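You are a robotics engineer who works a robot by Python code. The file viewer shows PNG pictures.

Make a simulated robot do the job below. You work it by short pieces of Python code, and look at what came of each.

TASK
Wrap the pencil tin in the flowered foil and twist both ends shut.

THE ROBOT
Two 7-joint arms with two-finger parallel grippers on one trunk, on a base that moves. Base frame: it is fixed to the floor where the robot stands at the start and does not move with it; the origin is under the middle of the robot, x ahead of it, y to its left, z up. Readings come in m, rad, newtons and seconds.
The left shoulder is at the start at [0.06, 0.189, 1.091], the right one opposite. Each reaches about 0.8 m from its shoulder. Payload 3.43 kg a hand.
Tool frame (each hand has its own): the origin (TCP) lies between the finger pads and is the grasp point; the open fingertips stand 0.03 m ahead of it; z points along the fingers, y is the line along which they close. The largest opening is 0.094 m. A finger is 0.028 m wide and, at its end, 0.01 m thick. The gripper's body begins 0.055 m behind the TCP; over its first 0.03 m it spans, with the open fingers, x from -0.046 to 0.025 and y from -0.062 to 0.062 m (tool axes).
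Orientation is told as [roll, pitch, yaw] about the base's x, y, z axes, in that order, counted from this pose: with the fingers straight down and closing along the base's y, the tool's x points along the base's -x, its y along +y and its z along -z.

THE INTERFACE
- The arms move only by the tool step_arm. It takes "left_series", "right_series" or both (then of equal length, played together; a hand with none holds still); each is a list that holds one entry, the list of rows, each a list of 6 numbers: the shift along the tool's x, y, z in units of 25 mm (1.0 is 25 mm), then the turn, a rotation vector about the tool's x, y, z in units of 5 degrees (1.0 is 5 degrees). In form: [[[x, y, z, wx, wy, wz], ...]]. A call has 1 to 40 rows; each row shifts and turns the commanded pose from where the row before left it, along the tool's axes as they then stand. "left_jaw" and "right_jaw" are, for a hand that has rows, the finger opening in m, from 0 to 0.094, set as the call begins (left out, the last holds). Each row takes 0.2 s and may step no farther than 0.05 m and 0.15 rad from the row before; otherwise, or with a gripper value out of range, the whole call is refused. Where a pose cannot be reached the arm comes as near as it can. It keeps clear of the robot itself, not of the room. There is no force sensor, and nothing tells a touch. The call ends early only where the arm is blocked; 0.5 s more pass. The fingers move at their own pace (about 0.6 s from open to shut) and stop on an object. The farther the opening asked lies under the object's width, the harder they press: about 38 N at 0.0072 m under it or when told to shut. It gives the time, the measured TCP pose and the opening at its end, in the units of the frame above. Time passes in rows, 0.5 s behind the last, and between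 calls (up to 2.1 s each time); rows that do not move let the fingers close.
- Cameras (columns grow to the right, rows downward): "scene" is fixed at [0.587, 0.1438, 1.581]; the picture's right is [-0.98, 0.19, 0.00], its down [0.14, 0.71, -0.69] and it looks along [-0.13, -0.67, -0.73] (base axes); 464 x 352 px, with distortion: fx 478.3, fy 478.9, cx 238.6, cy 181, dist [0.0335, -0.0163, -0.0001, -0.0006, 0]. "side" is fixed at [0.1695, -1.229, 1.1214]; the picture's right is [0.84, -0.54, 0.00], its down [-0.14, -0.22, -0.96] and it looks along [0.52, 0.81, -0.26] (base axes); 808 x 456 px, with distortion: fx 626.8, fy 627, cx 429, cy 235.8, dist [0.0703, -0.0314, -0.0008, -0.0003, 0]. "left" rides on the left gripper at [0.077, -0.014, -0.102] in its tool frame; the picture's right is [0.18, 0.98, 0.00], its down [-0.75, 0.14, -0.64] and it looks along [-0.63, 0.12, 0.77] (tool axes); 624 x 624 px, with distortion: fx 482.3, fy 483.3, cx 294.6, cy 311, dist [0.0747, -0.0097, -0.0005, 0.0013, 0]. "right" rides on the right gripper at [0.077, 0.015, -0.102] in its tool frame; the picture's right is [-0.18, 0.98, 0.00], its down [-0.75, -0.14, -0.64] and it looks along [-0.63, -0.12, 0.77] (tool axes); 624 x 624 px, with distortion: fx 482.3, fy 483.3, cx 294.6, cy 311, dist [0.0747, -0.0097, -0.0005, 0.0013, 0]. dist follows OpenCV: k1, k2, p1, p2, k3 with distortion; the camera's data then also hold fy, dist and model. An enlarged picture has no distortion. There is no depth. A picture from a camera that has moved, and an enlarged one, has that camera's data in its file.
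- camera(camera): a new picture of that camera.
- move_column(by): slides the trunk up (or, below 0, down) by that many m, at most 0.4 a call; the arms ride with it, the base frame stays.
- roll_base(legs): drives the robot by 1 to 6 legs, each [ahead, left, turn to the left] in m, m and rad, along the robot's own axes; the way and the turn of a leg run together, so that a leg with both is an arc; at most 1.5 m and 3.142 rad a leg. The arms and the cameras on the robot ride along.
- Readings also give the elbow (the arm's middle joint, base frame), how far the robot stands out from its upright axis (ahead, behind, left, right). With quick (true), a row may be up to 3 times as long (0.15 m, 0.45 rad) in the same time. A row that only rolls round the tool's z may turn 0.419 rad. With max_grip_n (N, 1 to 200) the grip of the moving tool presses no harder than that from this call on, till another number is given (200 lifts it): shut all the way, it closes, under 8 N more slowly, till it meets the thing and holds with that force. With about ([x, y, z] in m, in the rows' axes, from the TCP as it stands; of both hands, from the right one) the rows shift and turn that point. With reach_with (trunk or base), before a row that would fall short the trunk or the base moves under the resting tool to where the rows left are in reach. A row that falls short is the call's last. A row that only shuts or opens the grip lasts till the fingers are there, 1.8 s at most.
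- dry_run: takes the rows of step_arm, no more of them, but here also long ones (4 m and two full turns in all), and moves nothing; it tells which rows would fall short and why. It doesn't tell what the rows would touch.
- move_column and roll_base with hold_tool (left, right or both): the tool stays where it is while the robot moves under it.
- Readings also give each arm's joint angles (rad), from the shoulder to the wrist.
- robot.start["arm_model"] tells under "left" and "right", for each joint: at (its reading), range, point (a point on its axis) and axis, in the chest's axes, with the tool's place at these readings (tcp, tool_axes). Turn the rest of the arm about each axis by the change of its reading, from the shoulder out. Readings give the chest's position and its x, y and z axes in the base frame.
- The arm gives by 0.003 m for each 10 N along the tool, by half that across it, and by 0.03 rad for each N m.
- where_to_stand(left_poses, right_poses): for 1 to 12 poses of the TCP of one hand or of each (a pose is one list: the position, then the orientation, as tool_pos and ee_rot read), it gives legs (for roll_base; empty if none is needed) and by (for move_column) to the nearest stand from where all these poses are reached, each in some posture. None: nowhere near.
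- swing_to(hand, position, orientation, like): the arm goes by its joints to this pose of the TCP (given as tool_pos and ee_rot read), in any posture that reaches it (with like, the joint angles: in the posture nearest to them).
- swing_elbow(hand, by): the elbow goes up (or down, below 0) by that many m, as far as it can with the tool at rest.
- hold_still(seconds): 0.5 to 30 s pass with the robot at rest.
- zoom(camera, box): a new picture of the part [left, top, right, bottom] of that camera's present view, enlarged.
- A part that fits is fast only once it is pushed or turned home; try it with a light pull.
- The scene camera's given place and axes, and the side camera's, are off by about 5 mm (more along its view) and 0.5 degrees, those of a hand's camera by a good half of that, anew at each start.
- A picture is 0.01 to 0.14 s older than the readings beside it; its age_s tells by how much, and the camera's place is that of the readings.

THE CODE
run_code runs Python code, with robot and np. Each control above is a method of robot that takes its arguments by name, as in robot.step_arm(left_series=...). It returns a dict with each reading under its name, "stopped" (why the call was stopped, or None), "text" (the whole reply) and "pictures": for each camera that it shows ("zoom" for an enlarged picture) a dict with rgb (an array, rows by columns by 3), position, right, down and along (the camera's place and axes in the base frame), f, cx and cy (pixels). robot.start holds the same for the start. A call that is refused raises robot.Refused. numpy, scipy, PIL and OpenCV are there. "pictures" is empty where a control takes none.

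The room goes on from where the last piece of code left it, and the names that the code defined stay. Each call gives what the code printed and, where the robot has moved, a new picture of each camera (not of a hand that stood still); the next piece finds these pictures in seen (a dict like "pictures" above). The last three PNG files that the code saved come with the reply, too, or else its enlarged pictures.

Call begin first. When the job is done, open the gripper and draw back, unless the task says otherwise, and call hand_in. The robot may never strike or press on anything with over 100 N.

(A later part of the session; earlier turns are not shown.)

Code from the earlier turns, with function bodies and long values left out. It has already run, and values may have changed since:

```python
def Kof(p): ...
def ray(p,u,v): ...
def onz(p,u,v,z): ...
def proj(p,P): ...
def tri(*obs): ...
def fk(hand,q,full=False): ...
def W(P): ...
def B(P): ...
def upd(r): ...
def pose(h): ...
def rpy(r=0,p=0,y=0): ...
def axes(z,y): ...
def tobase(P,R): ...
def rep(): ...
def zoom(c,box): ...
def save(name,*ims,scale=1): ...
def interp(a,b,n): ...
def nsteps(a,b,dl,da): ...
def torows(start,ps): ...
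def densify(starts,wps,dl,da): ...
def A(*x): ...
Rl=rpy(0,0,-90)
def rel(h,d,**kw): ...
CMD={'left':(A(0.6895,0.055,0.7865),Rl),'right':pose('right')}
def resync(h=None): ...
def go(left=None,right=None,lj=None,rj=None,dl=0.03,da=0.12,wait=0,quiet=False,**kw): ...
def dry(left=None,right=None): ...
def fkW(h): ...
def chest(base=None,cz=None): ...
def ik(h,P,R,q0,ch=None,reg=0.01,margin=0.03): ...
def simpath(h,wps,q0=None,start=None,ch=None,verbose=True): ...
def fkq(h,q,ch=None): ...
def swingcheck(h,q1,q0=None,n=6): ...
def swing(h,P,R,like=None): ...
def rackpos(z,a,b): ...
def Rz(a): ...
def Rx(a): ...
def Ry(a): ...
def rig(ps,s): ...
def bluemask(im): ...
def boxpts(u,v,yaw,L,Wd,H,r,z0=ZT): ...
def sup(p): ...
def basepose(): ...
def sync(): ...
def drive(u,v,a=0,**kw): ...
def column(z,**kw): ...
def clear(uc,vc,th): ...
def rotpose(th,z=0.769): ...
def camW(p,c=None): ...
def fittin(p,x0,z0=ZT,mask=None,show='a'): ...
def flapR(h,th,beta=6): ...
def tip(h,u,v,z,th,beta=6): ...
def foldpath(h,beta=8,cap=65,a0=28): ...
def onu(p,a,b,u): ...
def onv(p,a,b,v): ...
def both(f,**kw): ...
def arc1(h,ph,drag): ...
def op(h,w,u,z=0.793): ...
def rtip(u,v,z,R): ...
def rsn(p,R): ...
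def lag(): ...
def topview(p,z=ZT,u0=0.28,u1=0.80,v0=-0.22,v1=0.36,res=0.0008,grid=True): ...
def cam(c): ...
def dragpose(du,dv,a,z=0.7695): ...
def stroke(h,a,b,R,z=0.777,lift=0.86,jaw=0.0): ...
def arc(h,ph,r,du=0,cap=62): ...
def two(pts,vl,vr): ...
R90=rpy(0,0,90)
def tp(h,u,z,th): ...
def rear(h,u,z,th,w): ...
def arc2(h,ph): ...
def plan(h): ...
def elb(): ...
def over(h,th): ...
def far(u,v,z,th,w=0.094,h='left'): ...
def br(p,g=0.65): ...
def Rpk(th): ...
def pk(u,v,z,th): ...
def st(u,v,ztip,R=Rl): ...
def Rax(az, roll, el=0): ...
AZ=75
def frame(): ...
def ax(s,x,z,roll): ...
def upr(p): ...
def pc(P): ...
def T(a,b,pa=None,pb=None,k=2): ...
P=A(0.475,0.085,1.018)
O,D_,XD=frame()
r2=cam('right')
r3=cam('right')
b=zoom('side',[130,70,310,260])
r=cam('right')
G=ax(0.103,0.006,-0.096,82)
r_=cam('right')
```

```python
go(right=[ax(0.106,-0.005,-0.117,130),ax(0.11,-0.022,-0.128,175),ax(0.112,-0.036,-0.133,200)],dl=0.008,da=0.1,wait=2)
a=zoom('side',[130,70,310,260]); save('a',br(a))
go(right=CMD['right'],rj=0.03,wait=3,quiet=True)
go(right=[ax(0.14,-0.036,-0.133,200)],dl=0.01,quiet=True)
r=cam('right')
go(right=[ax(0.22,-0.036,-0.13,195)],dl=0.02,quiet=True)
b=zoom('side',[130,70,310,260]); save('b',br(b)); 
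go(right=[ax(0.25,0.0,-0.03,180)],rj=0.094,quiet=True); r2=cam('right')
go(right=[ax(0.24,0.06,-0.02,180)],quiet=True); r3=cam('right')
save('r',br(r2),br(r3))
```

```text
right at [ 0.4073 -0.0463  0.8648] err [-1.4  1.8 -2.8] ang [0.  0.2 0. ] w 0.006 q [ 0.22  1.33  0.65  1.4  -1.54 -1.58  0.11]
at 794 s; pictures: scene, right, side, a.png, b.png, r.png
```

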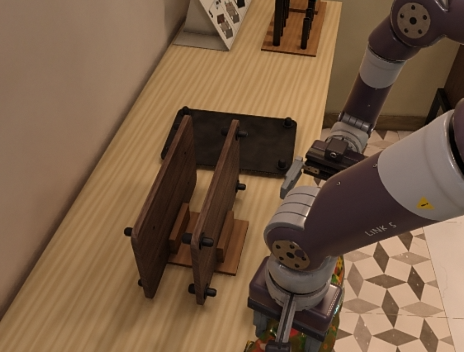

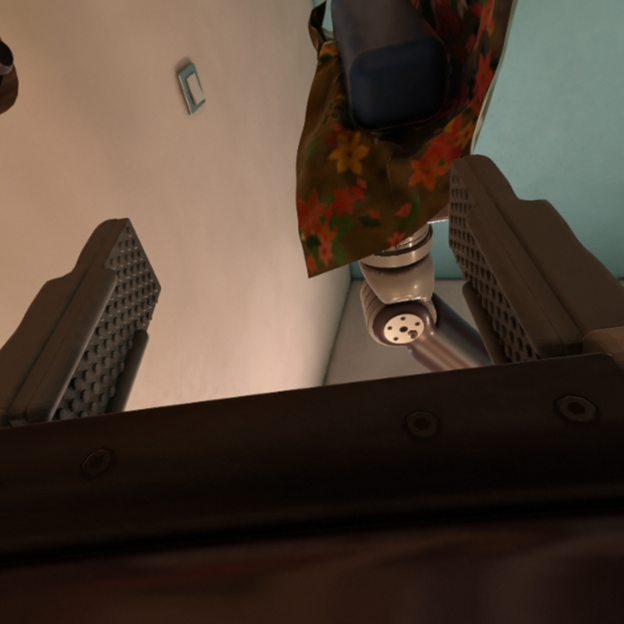

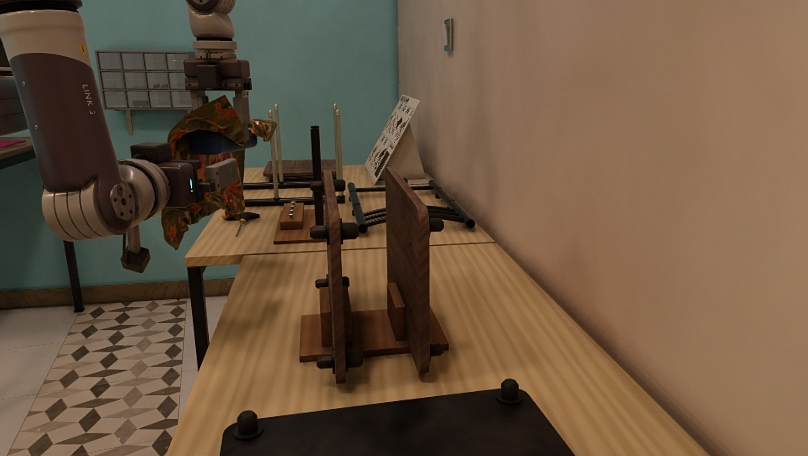

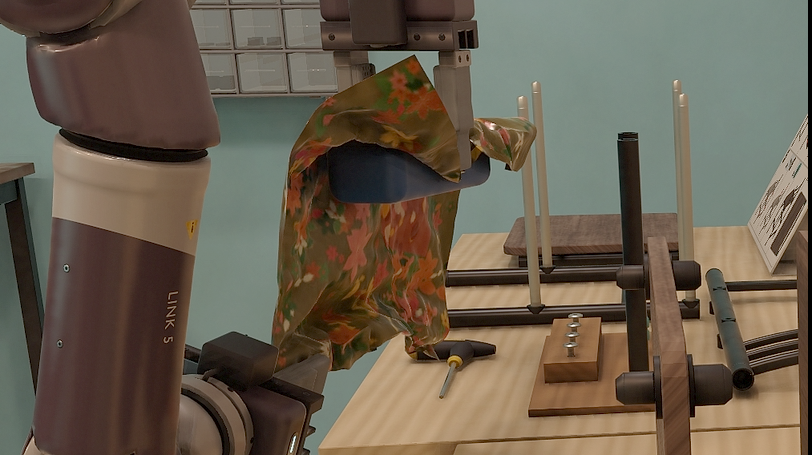

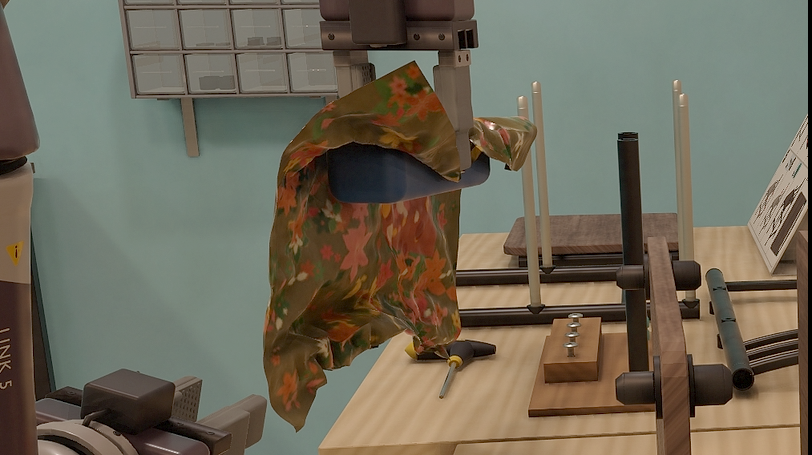

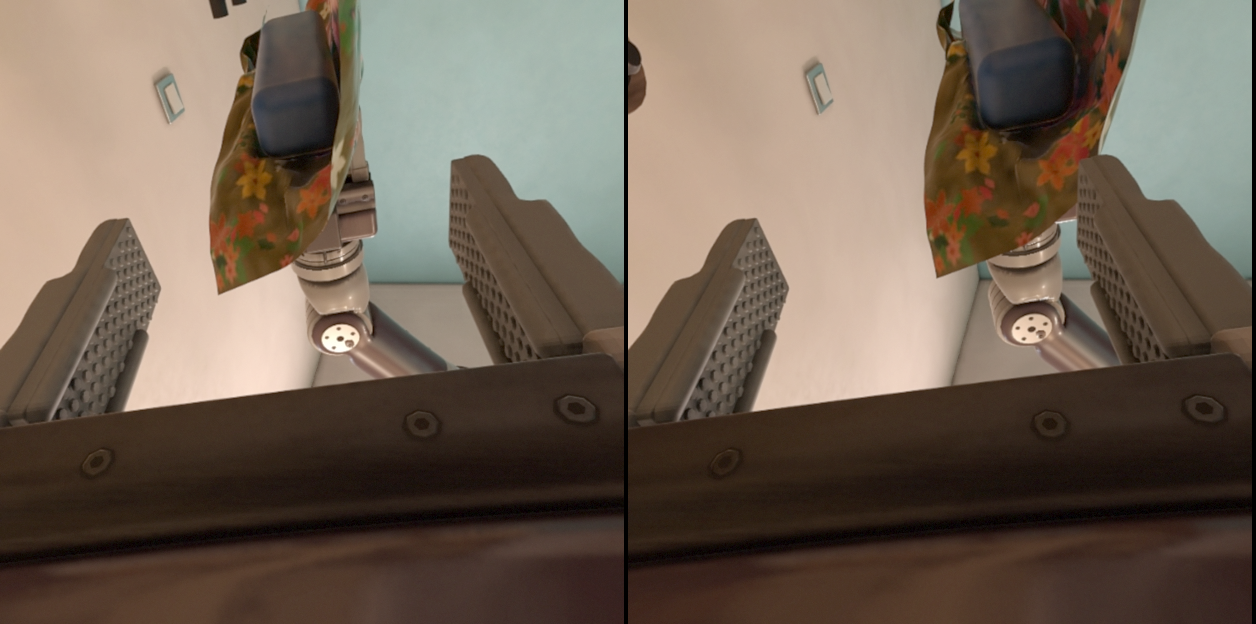

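```python
for n,a_,b_ in (('f2 corner',(219,293),(309,277)),('yellow',(254,180),(350,152)),('red2',(250,220),(343,200)),('pink',(287,261),(394,240))):
    print(n,*T(a_,b_,k=1))
path=[ax(0.22,0.05,0.03,120),ax(0.18,0.044,0.052,58),ax(0.105,0.044,0.047,58),ax(0.112,0.048,0.028,105),ax(0.12,0.04,0.006,155),ax(0.125,0.026,-0.008,205)]
d=dry(right=path); print(d['text'][:300])
go(right=path[:2],rj=0.055,da=0.14,quiet=True)
r=cam('right'); save('r',br(r))
```

```text
f2 corner [0.137 0.067 0.071] [0. 0.]
yellow [0.1   0.033 0.016] [0.0006 0.0006]
red2 [0.108 0.041 0.039] [0.0005 0.0005]
pink [0.15  0.017 0.046] [0. 0.]
every row is in reach
every row is in reach
at 797 s; pictures: scene, right, side, r.png
```

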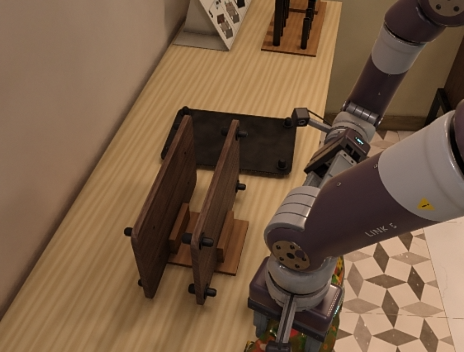

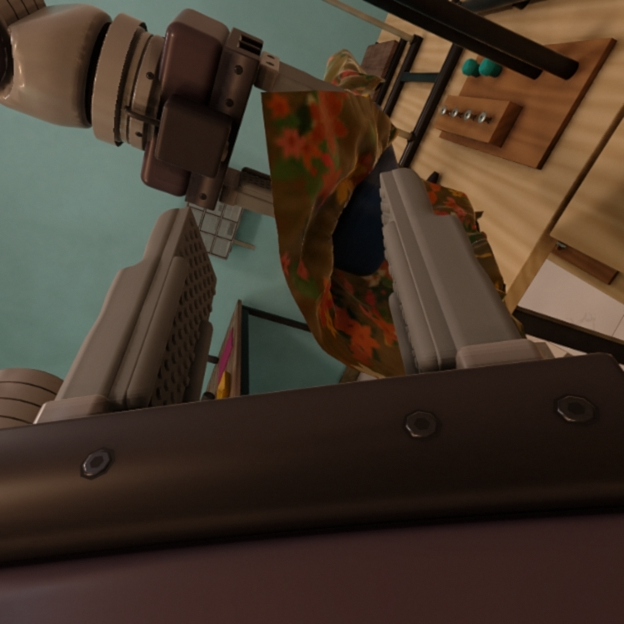

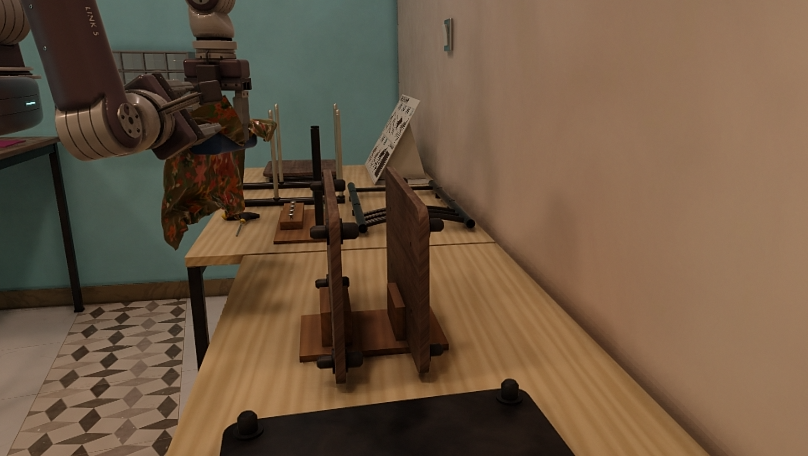

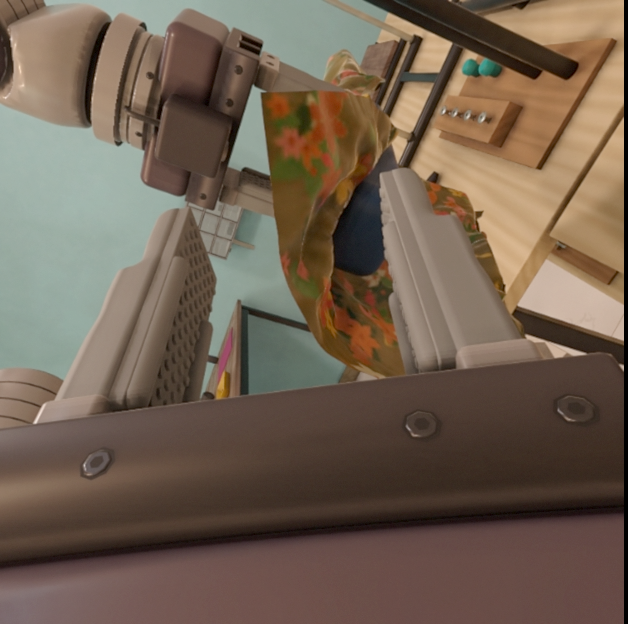

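```python
G=ax(0.106,0.045,0.044,58)
go(right=[G],dl=0.012)
for w in (0.035,0.02,0.012,0.0075,0.004):
    go(right=G,rj=w,wait=1,quiet=(w>0.005))
r=cam('right')
go(right=[ax(0.112,0.048,0.026,105),ax(0.12,0.04,0.005,155),ax(0.125,0.025,-0.008,205)],dl=0.008,da=0.1,wait=2)
r_=cam('right'); save('r',br(r),br(r_))
go(right=CMD['right'],rj=0.022,wait=3,quiet=True)
go(right=[ax(0.155,0.025,-0.008,205)],dl=0.01,quiet=True)
a=zoom('side',[130,70,310,260]); save('a',br(a))
```

```text
right at [ 0.4881 -0.0616  1.0438] err [-0.4  1.7 -0.8] ang [ 0.3  0.4 -0.1] w 0.0549 q [ 0.22  0.62  0.86  1.47 -1.52 -1.57 -1.94]
right at [ 0.4883 -0.0613  1.0437] err [-0.2  2.  -0.9] ang [ 0.   0.4 -0.3] w 0.006 q [ 0.22  0.62  0.86  1.48 -1.52 -1.56 -1.94]
right at [ 0.4641 -0.0751  0.993 ] err [-0.2  1.3  0.4] ang [-0.1  0.2  0.2] w 0.0059 q [ 0.28  0.94  0.58  1.65 -1.59 -1.57  0.42]
at 813 s; pictures: scene, right, side, r.png, a.png
```

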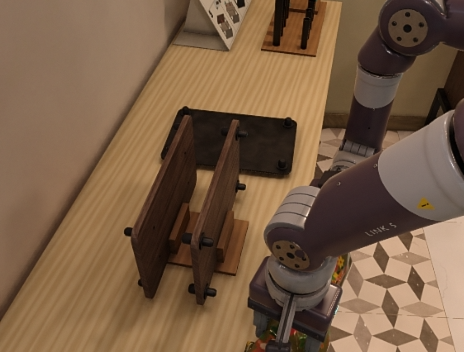

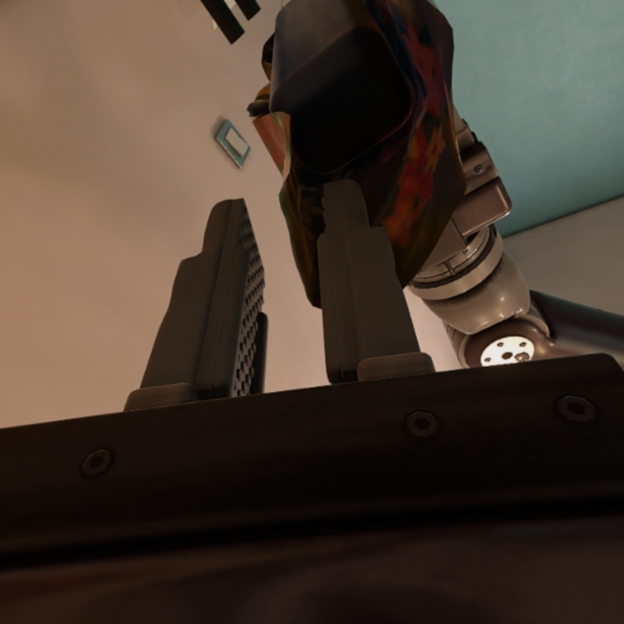

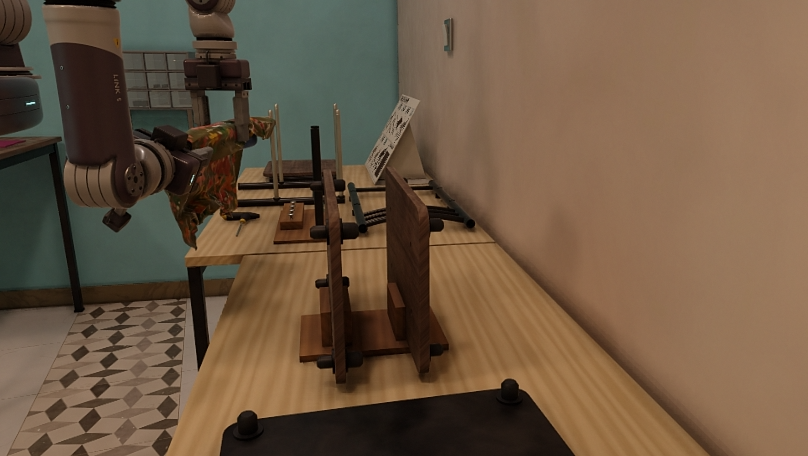

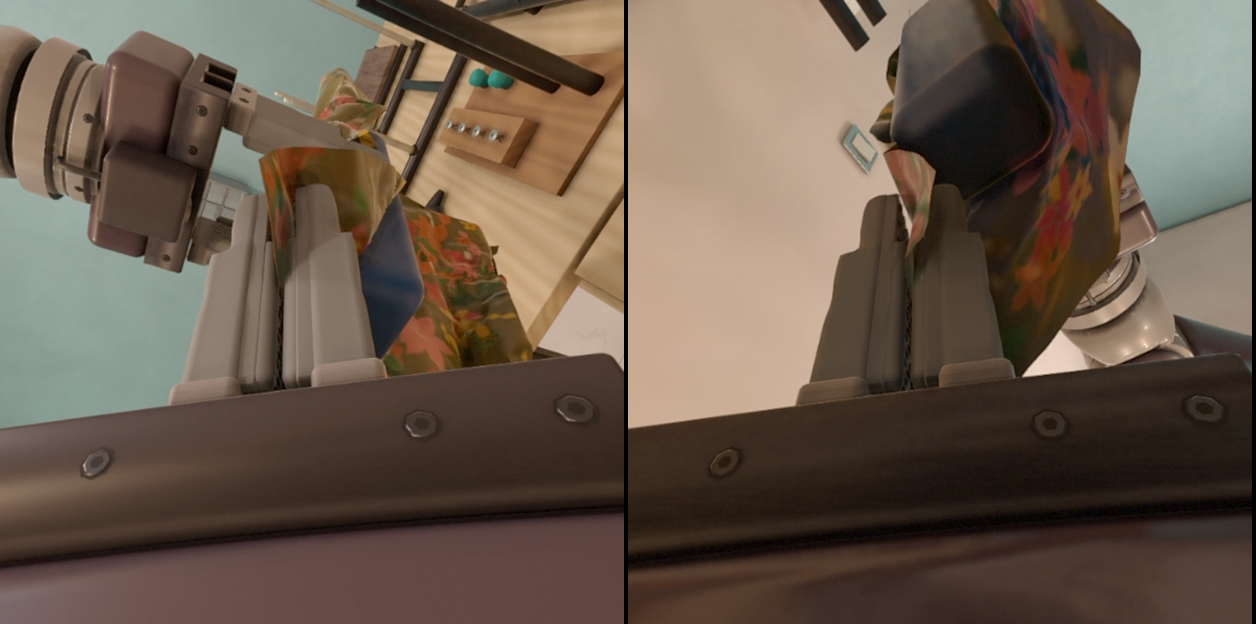

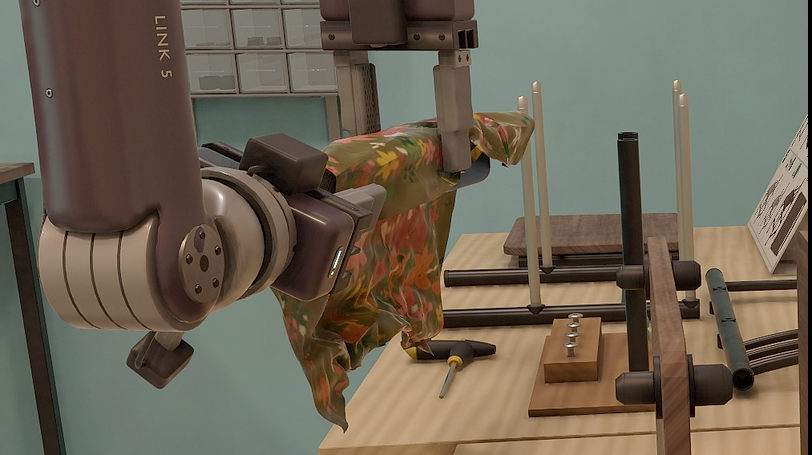

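```python
go(right=[ax(0.22,0.02,-0.01,195),ax(0.30,-0.02,-0.10,180)],dl=0.02,quiet=True)
go(left=[(A(0.47,0.09,1.02),rpy(0,0,-140)),(A(0.46,0.10,1.02),rpy(0,0,-172))],da=0.1)
a=zoom('side',[90,70,330,260]); save('a',br(a),scale=2)
```

```text
left at [0.4601 0.1    1.0202] err [ 0.1 -0.   0.2] ang [-0.1  0.1  0. ] w 0.0562 q [-0.25  0.3   0.51  1.74  0.    0.59 -2.75]
at 819 s; pictures: scene, right, left, side, a.png
```

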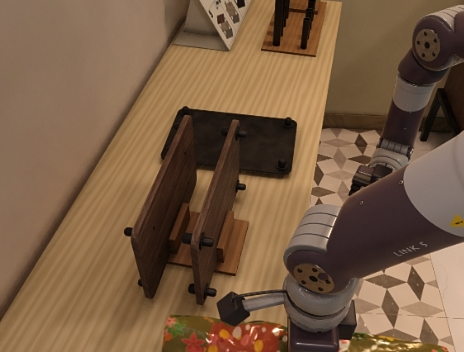

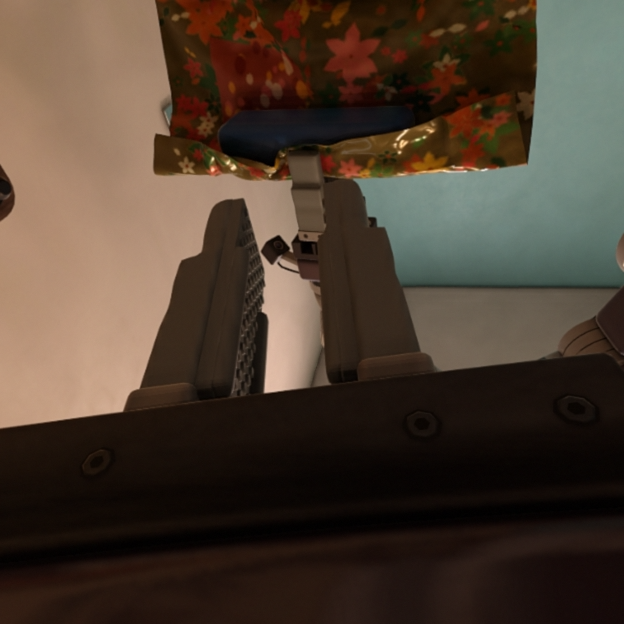

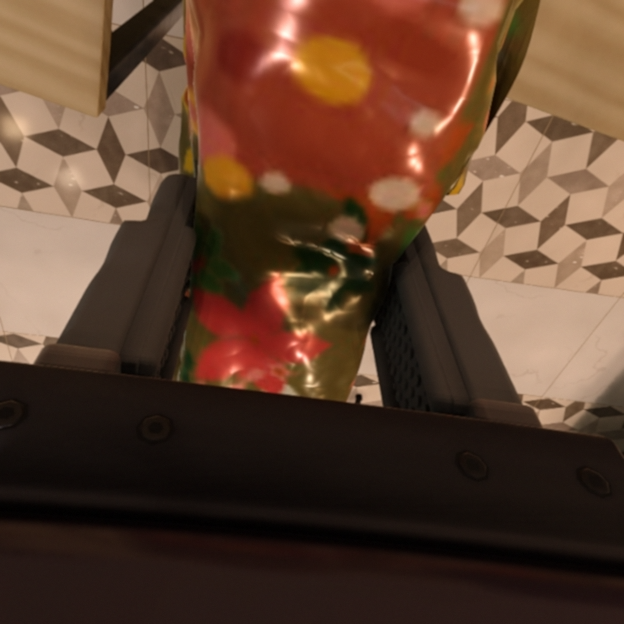

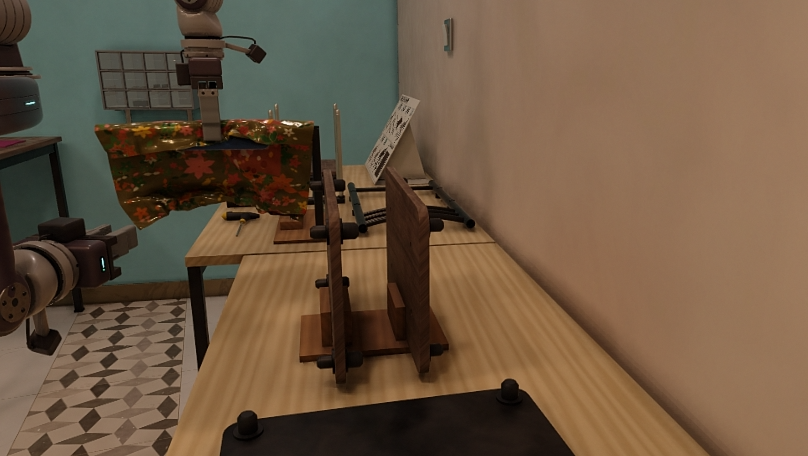

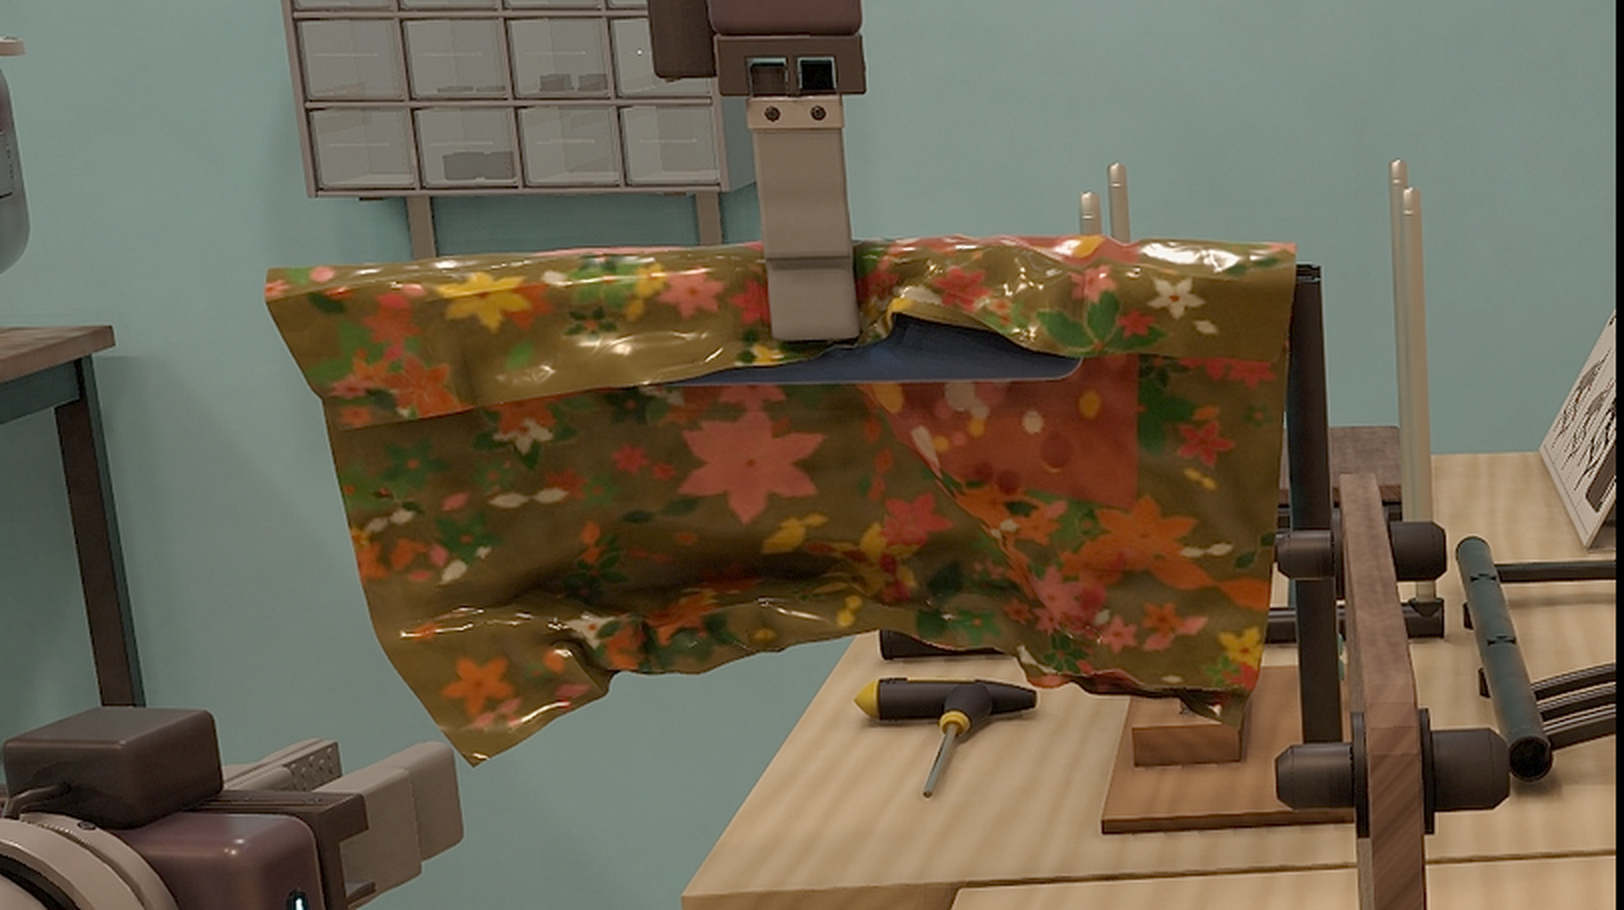

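```python
wp=[(A(0.30,-0.33,0.98),Rax(60,180))]
d=dry(right=wp); print(d['text'][:200])
go(right=wp)
P=A(0.46,0.09,1.01)
go(left=[(P,rpy(0,0,-130)),(P,rpy(0,0,-90)),(P,rpy(0,0,-45))],da=0.12,quiet=True)
go(left=[(P,rpy(0,0,0)),(P,rpy(0,0,45)),(P,R90)],da=0.12,quiet=True)
wp=[(A(0.405,0.022,0.99),R90),(A(0.405,0.022,0.83),R90)]
simpath('left',wp)
go(left=wp,dl=0.015)
a=zoom('side',[110,170,310,340]); save('a',br(a))
```

```text
every row is in reach
every row is in reach
right at [ 0.3006 -0.3318  0.9783] err [ 0.6 -1.8 -1.7] ang [ 0. -0.  0.] w 0.0221 q [ 1.29  0.97  0.61  1.52 -2.34 -1.59  0.02]
  [0.405 0.022 0.99 ] q [-0.51  0.3   0.58  1.78  0.    0.47  2.08] err 0.0
  [0.405 0.022 0.83 ] q [-0.51  0.74  0.72  1.52  0.    0.16  2.08] err 0.0
left at [0.4077 0.0224 0.8321] err [2.7 0.4 2.1] ang [ 0.1 -0.3 -0. ] w 0.0562 q [-0.51  0.73  0.72  1.53 -0.02  0.16  2.1 ]
at 834 s; pictures: scene, right, left, side, a.png
```

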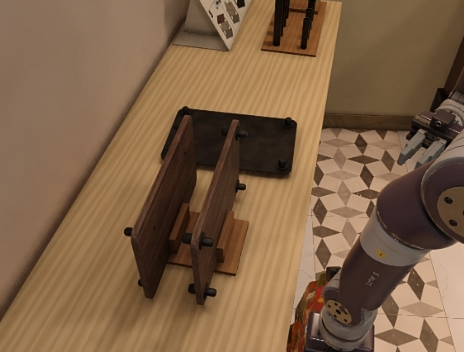

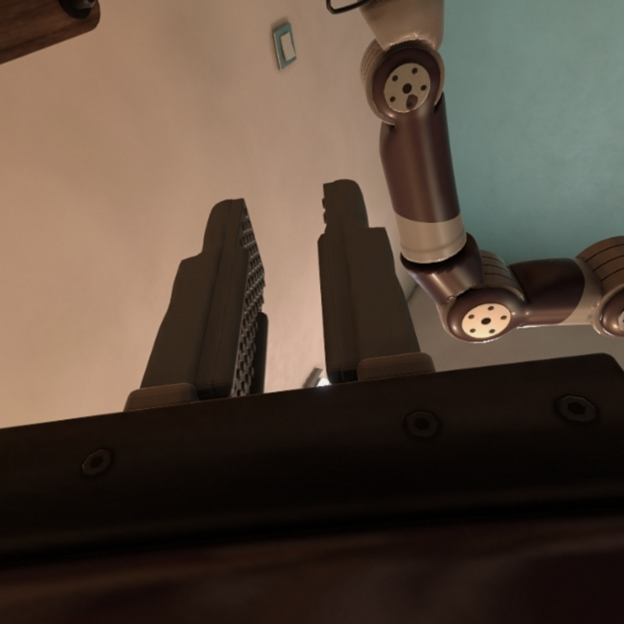

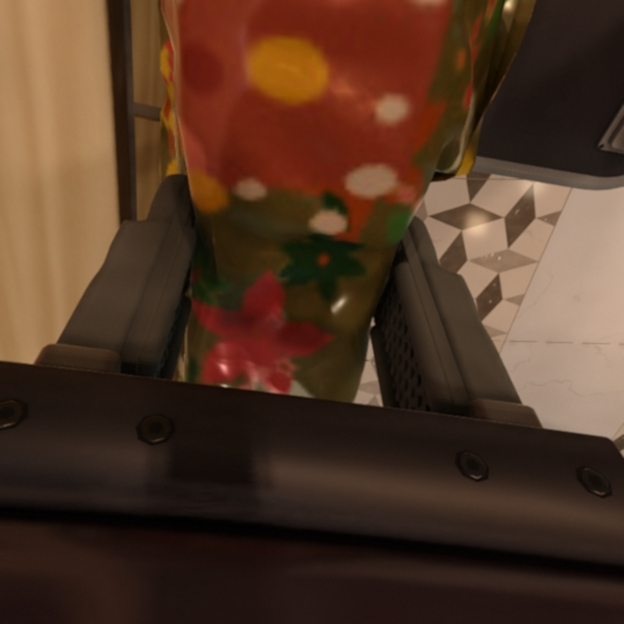

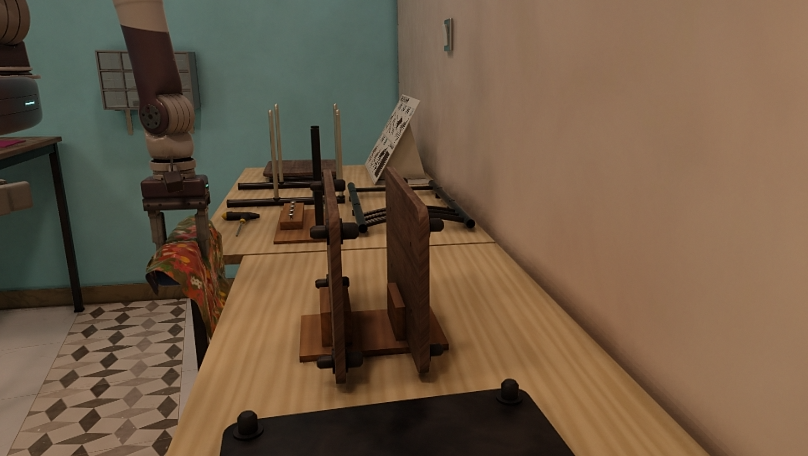

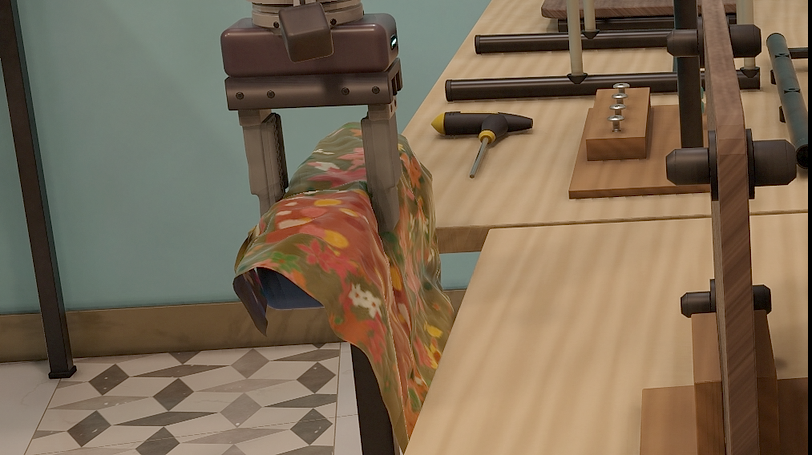

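```python
go(left=[(A(0.42,0.022,0.803),R90),(A(0.475,0.022,0.801),R90)],dl=0.008)
a=zoom('side',[130,200,310,335]); save('a',br(a))
go(left=[(A(0.53,0.022,0.798),R90)],dl=0.008)
b=zoom('side',[150,200,330,335]); save('b',br(b))
```

```text
left at [0.4753 0.0221 0.8042] err [0.3 0.1 3.2] ang [ 0.1 -0.3 -0. ] w 0.0562 q [-0.43  0.96  0.6   1.27 -0.01  0.31  2.01]
left at [0.5312 0.022  0.7988] err [ 1.2 -0.   0.8] ang [ 0.1 -0.2 -0. ] w 0.0562 q [-0.38  1.12  0.47  1.07 -0.    0.48  1.95]
at 840 s; pictures: scene, right, left, side, a.png, b.png
```

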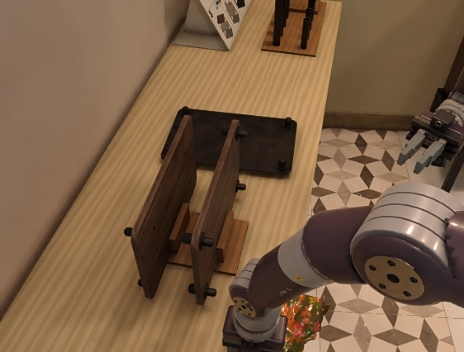

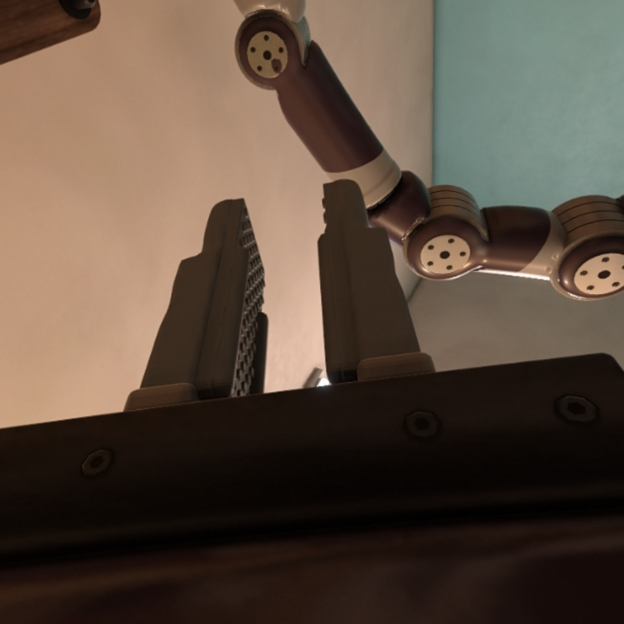

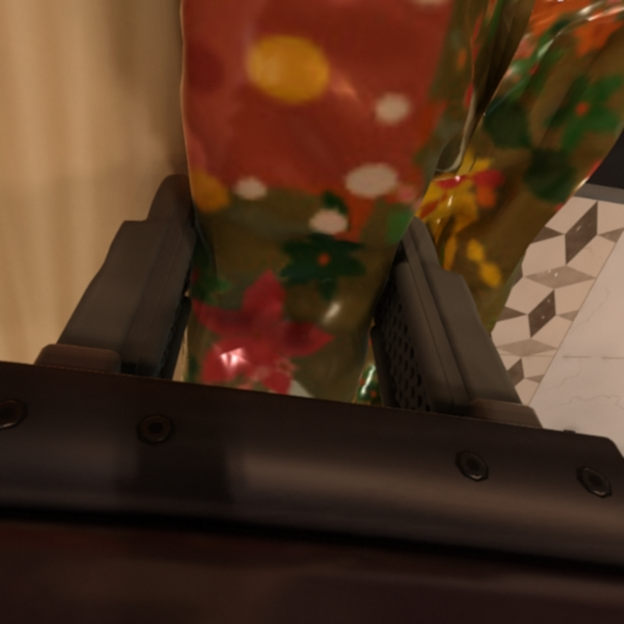

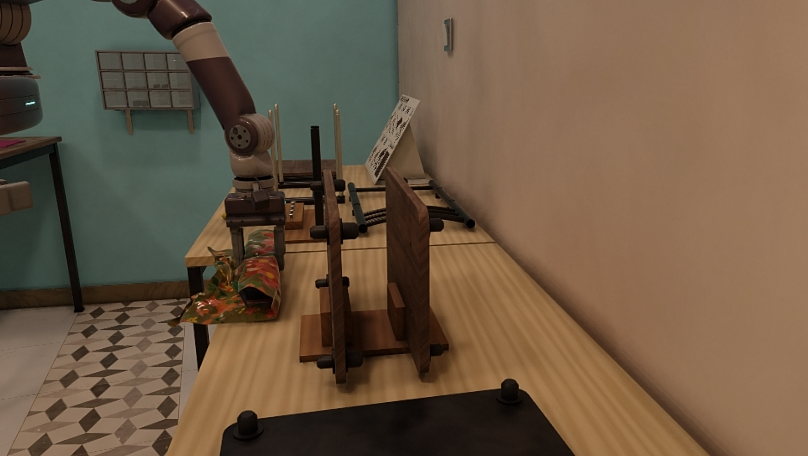

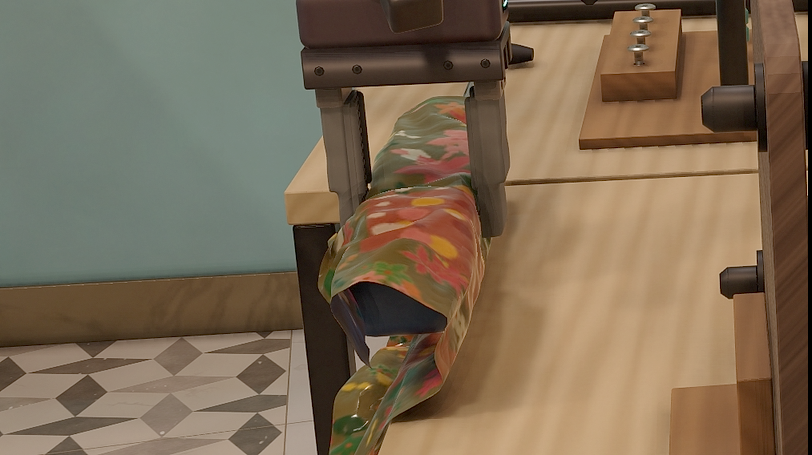

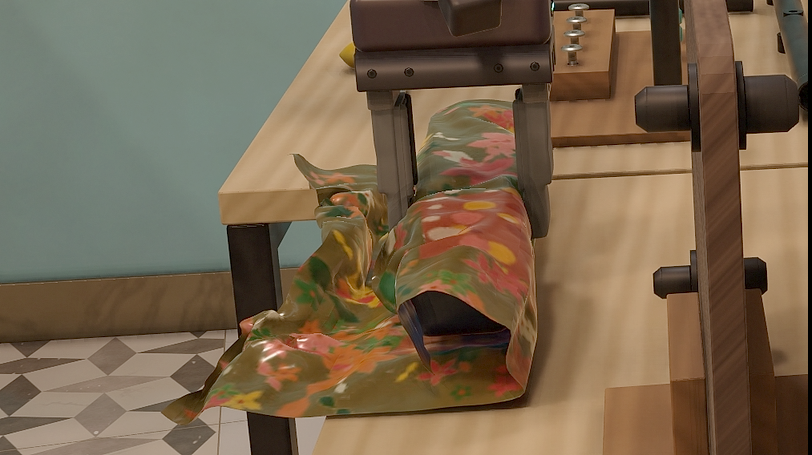

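```python
go(left=[(A(0.535,0.022,0.7835),R90)],dl=0.005,wait=1)
go(left=CMD['left'],lj=0.062,wait=2,quiet=True)
go(left=CMD['left'],lj=0.072,wait=2,quiet=True)
go(left=[(A(0.535,0.022,0.805),R90)],dl=0.008,quiet=True)
a=zoom('side',[150,200,330,335]); save('a',br(a))
```

```text
left at [0.5347 0.0218 0.7865] err [-0.3 -0.2  3. ] ang [ 0.1 -0.3 -0. ] w 0.0562 q [-0.37  1.17  0.45  1.02 -0.    0.49  1.94]
at 844 s; pictures: scene, right, left, side, a.png
```

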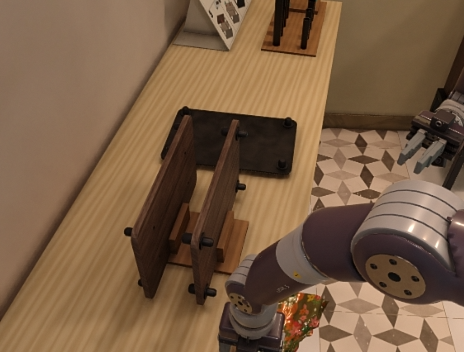

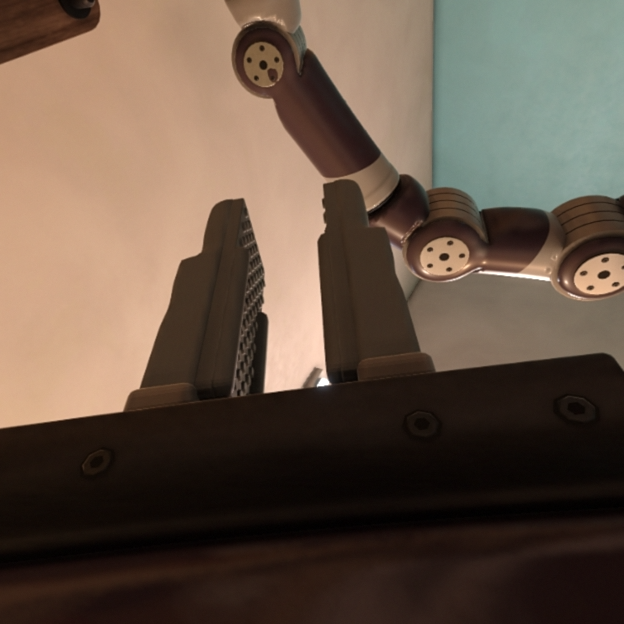

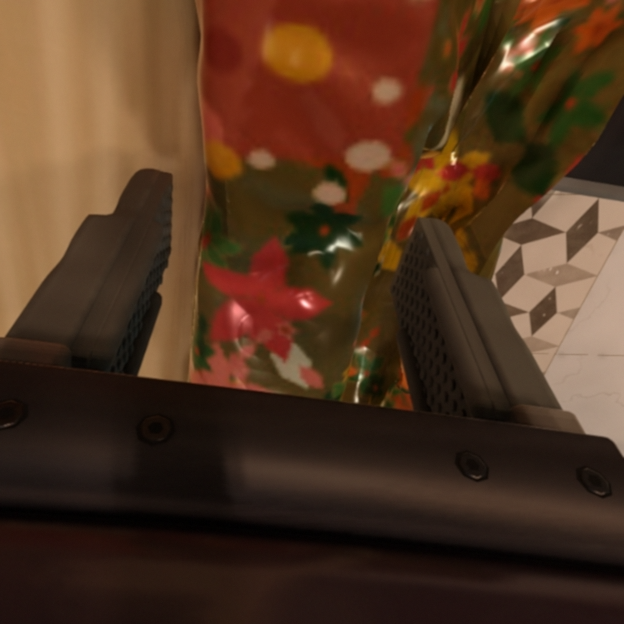

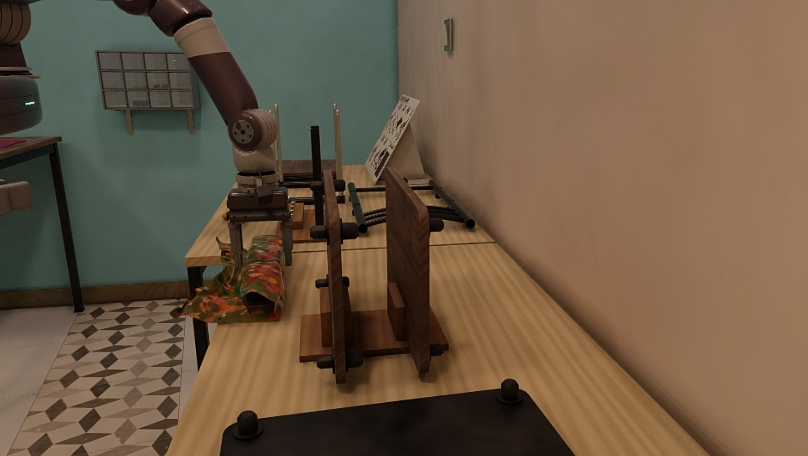

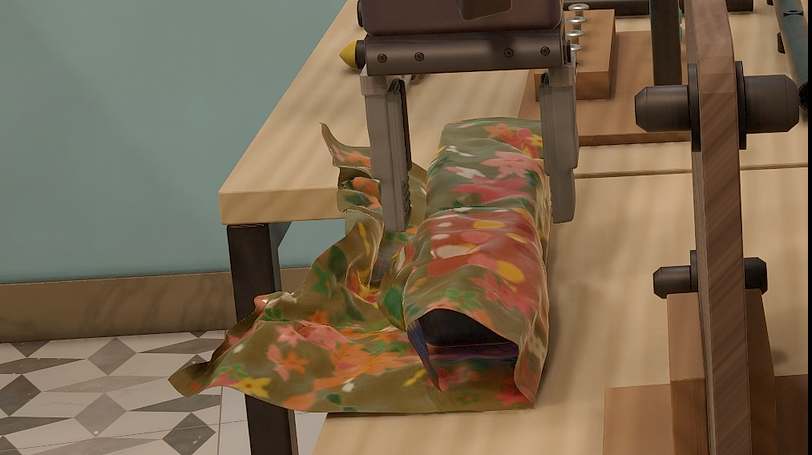

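```python
go(left=[(A(0.53,0.022,0.88),R90),(A(0.49,0.0,0.97),R90)],lj=0.094,quiet=True)
l1=cam('left')
go(left=[(A(0.45,0.02,1.0),rpy(0,0,0))],da=0.14,quiet=True)
l0=cam('left')
go(left=[(A(0.46,0.06,0.99),Rl)],da=0.14)
l2=cam('left')
save('l',br(l1),br(l2)); save('l0',br(l0),scale=2)
save('t',topview(l1,z=0.76,u0=0.36,u1=0.62,v0=-0.2,v1=0.25),topview(l2,z=0.76,u0=0.36,u1=0.62,v0=-0.2,v1=0.25))
```

```text
left at [0.4611 0.0598 0.9909] err [ 1.1 -0.2  0.9] ang [0.2 0.2 0. ] w 0.0942 q [-0.35  0.38  0.56  1.65 -0.    0.56 -1.22]
at 852 s; pictures: scene, right, left, side, l.png, l0.png, t.png
```

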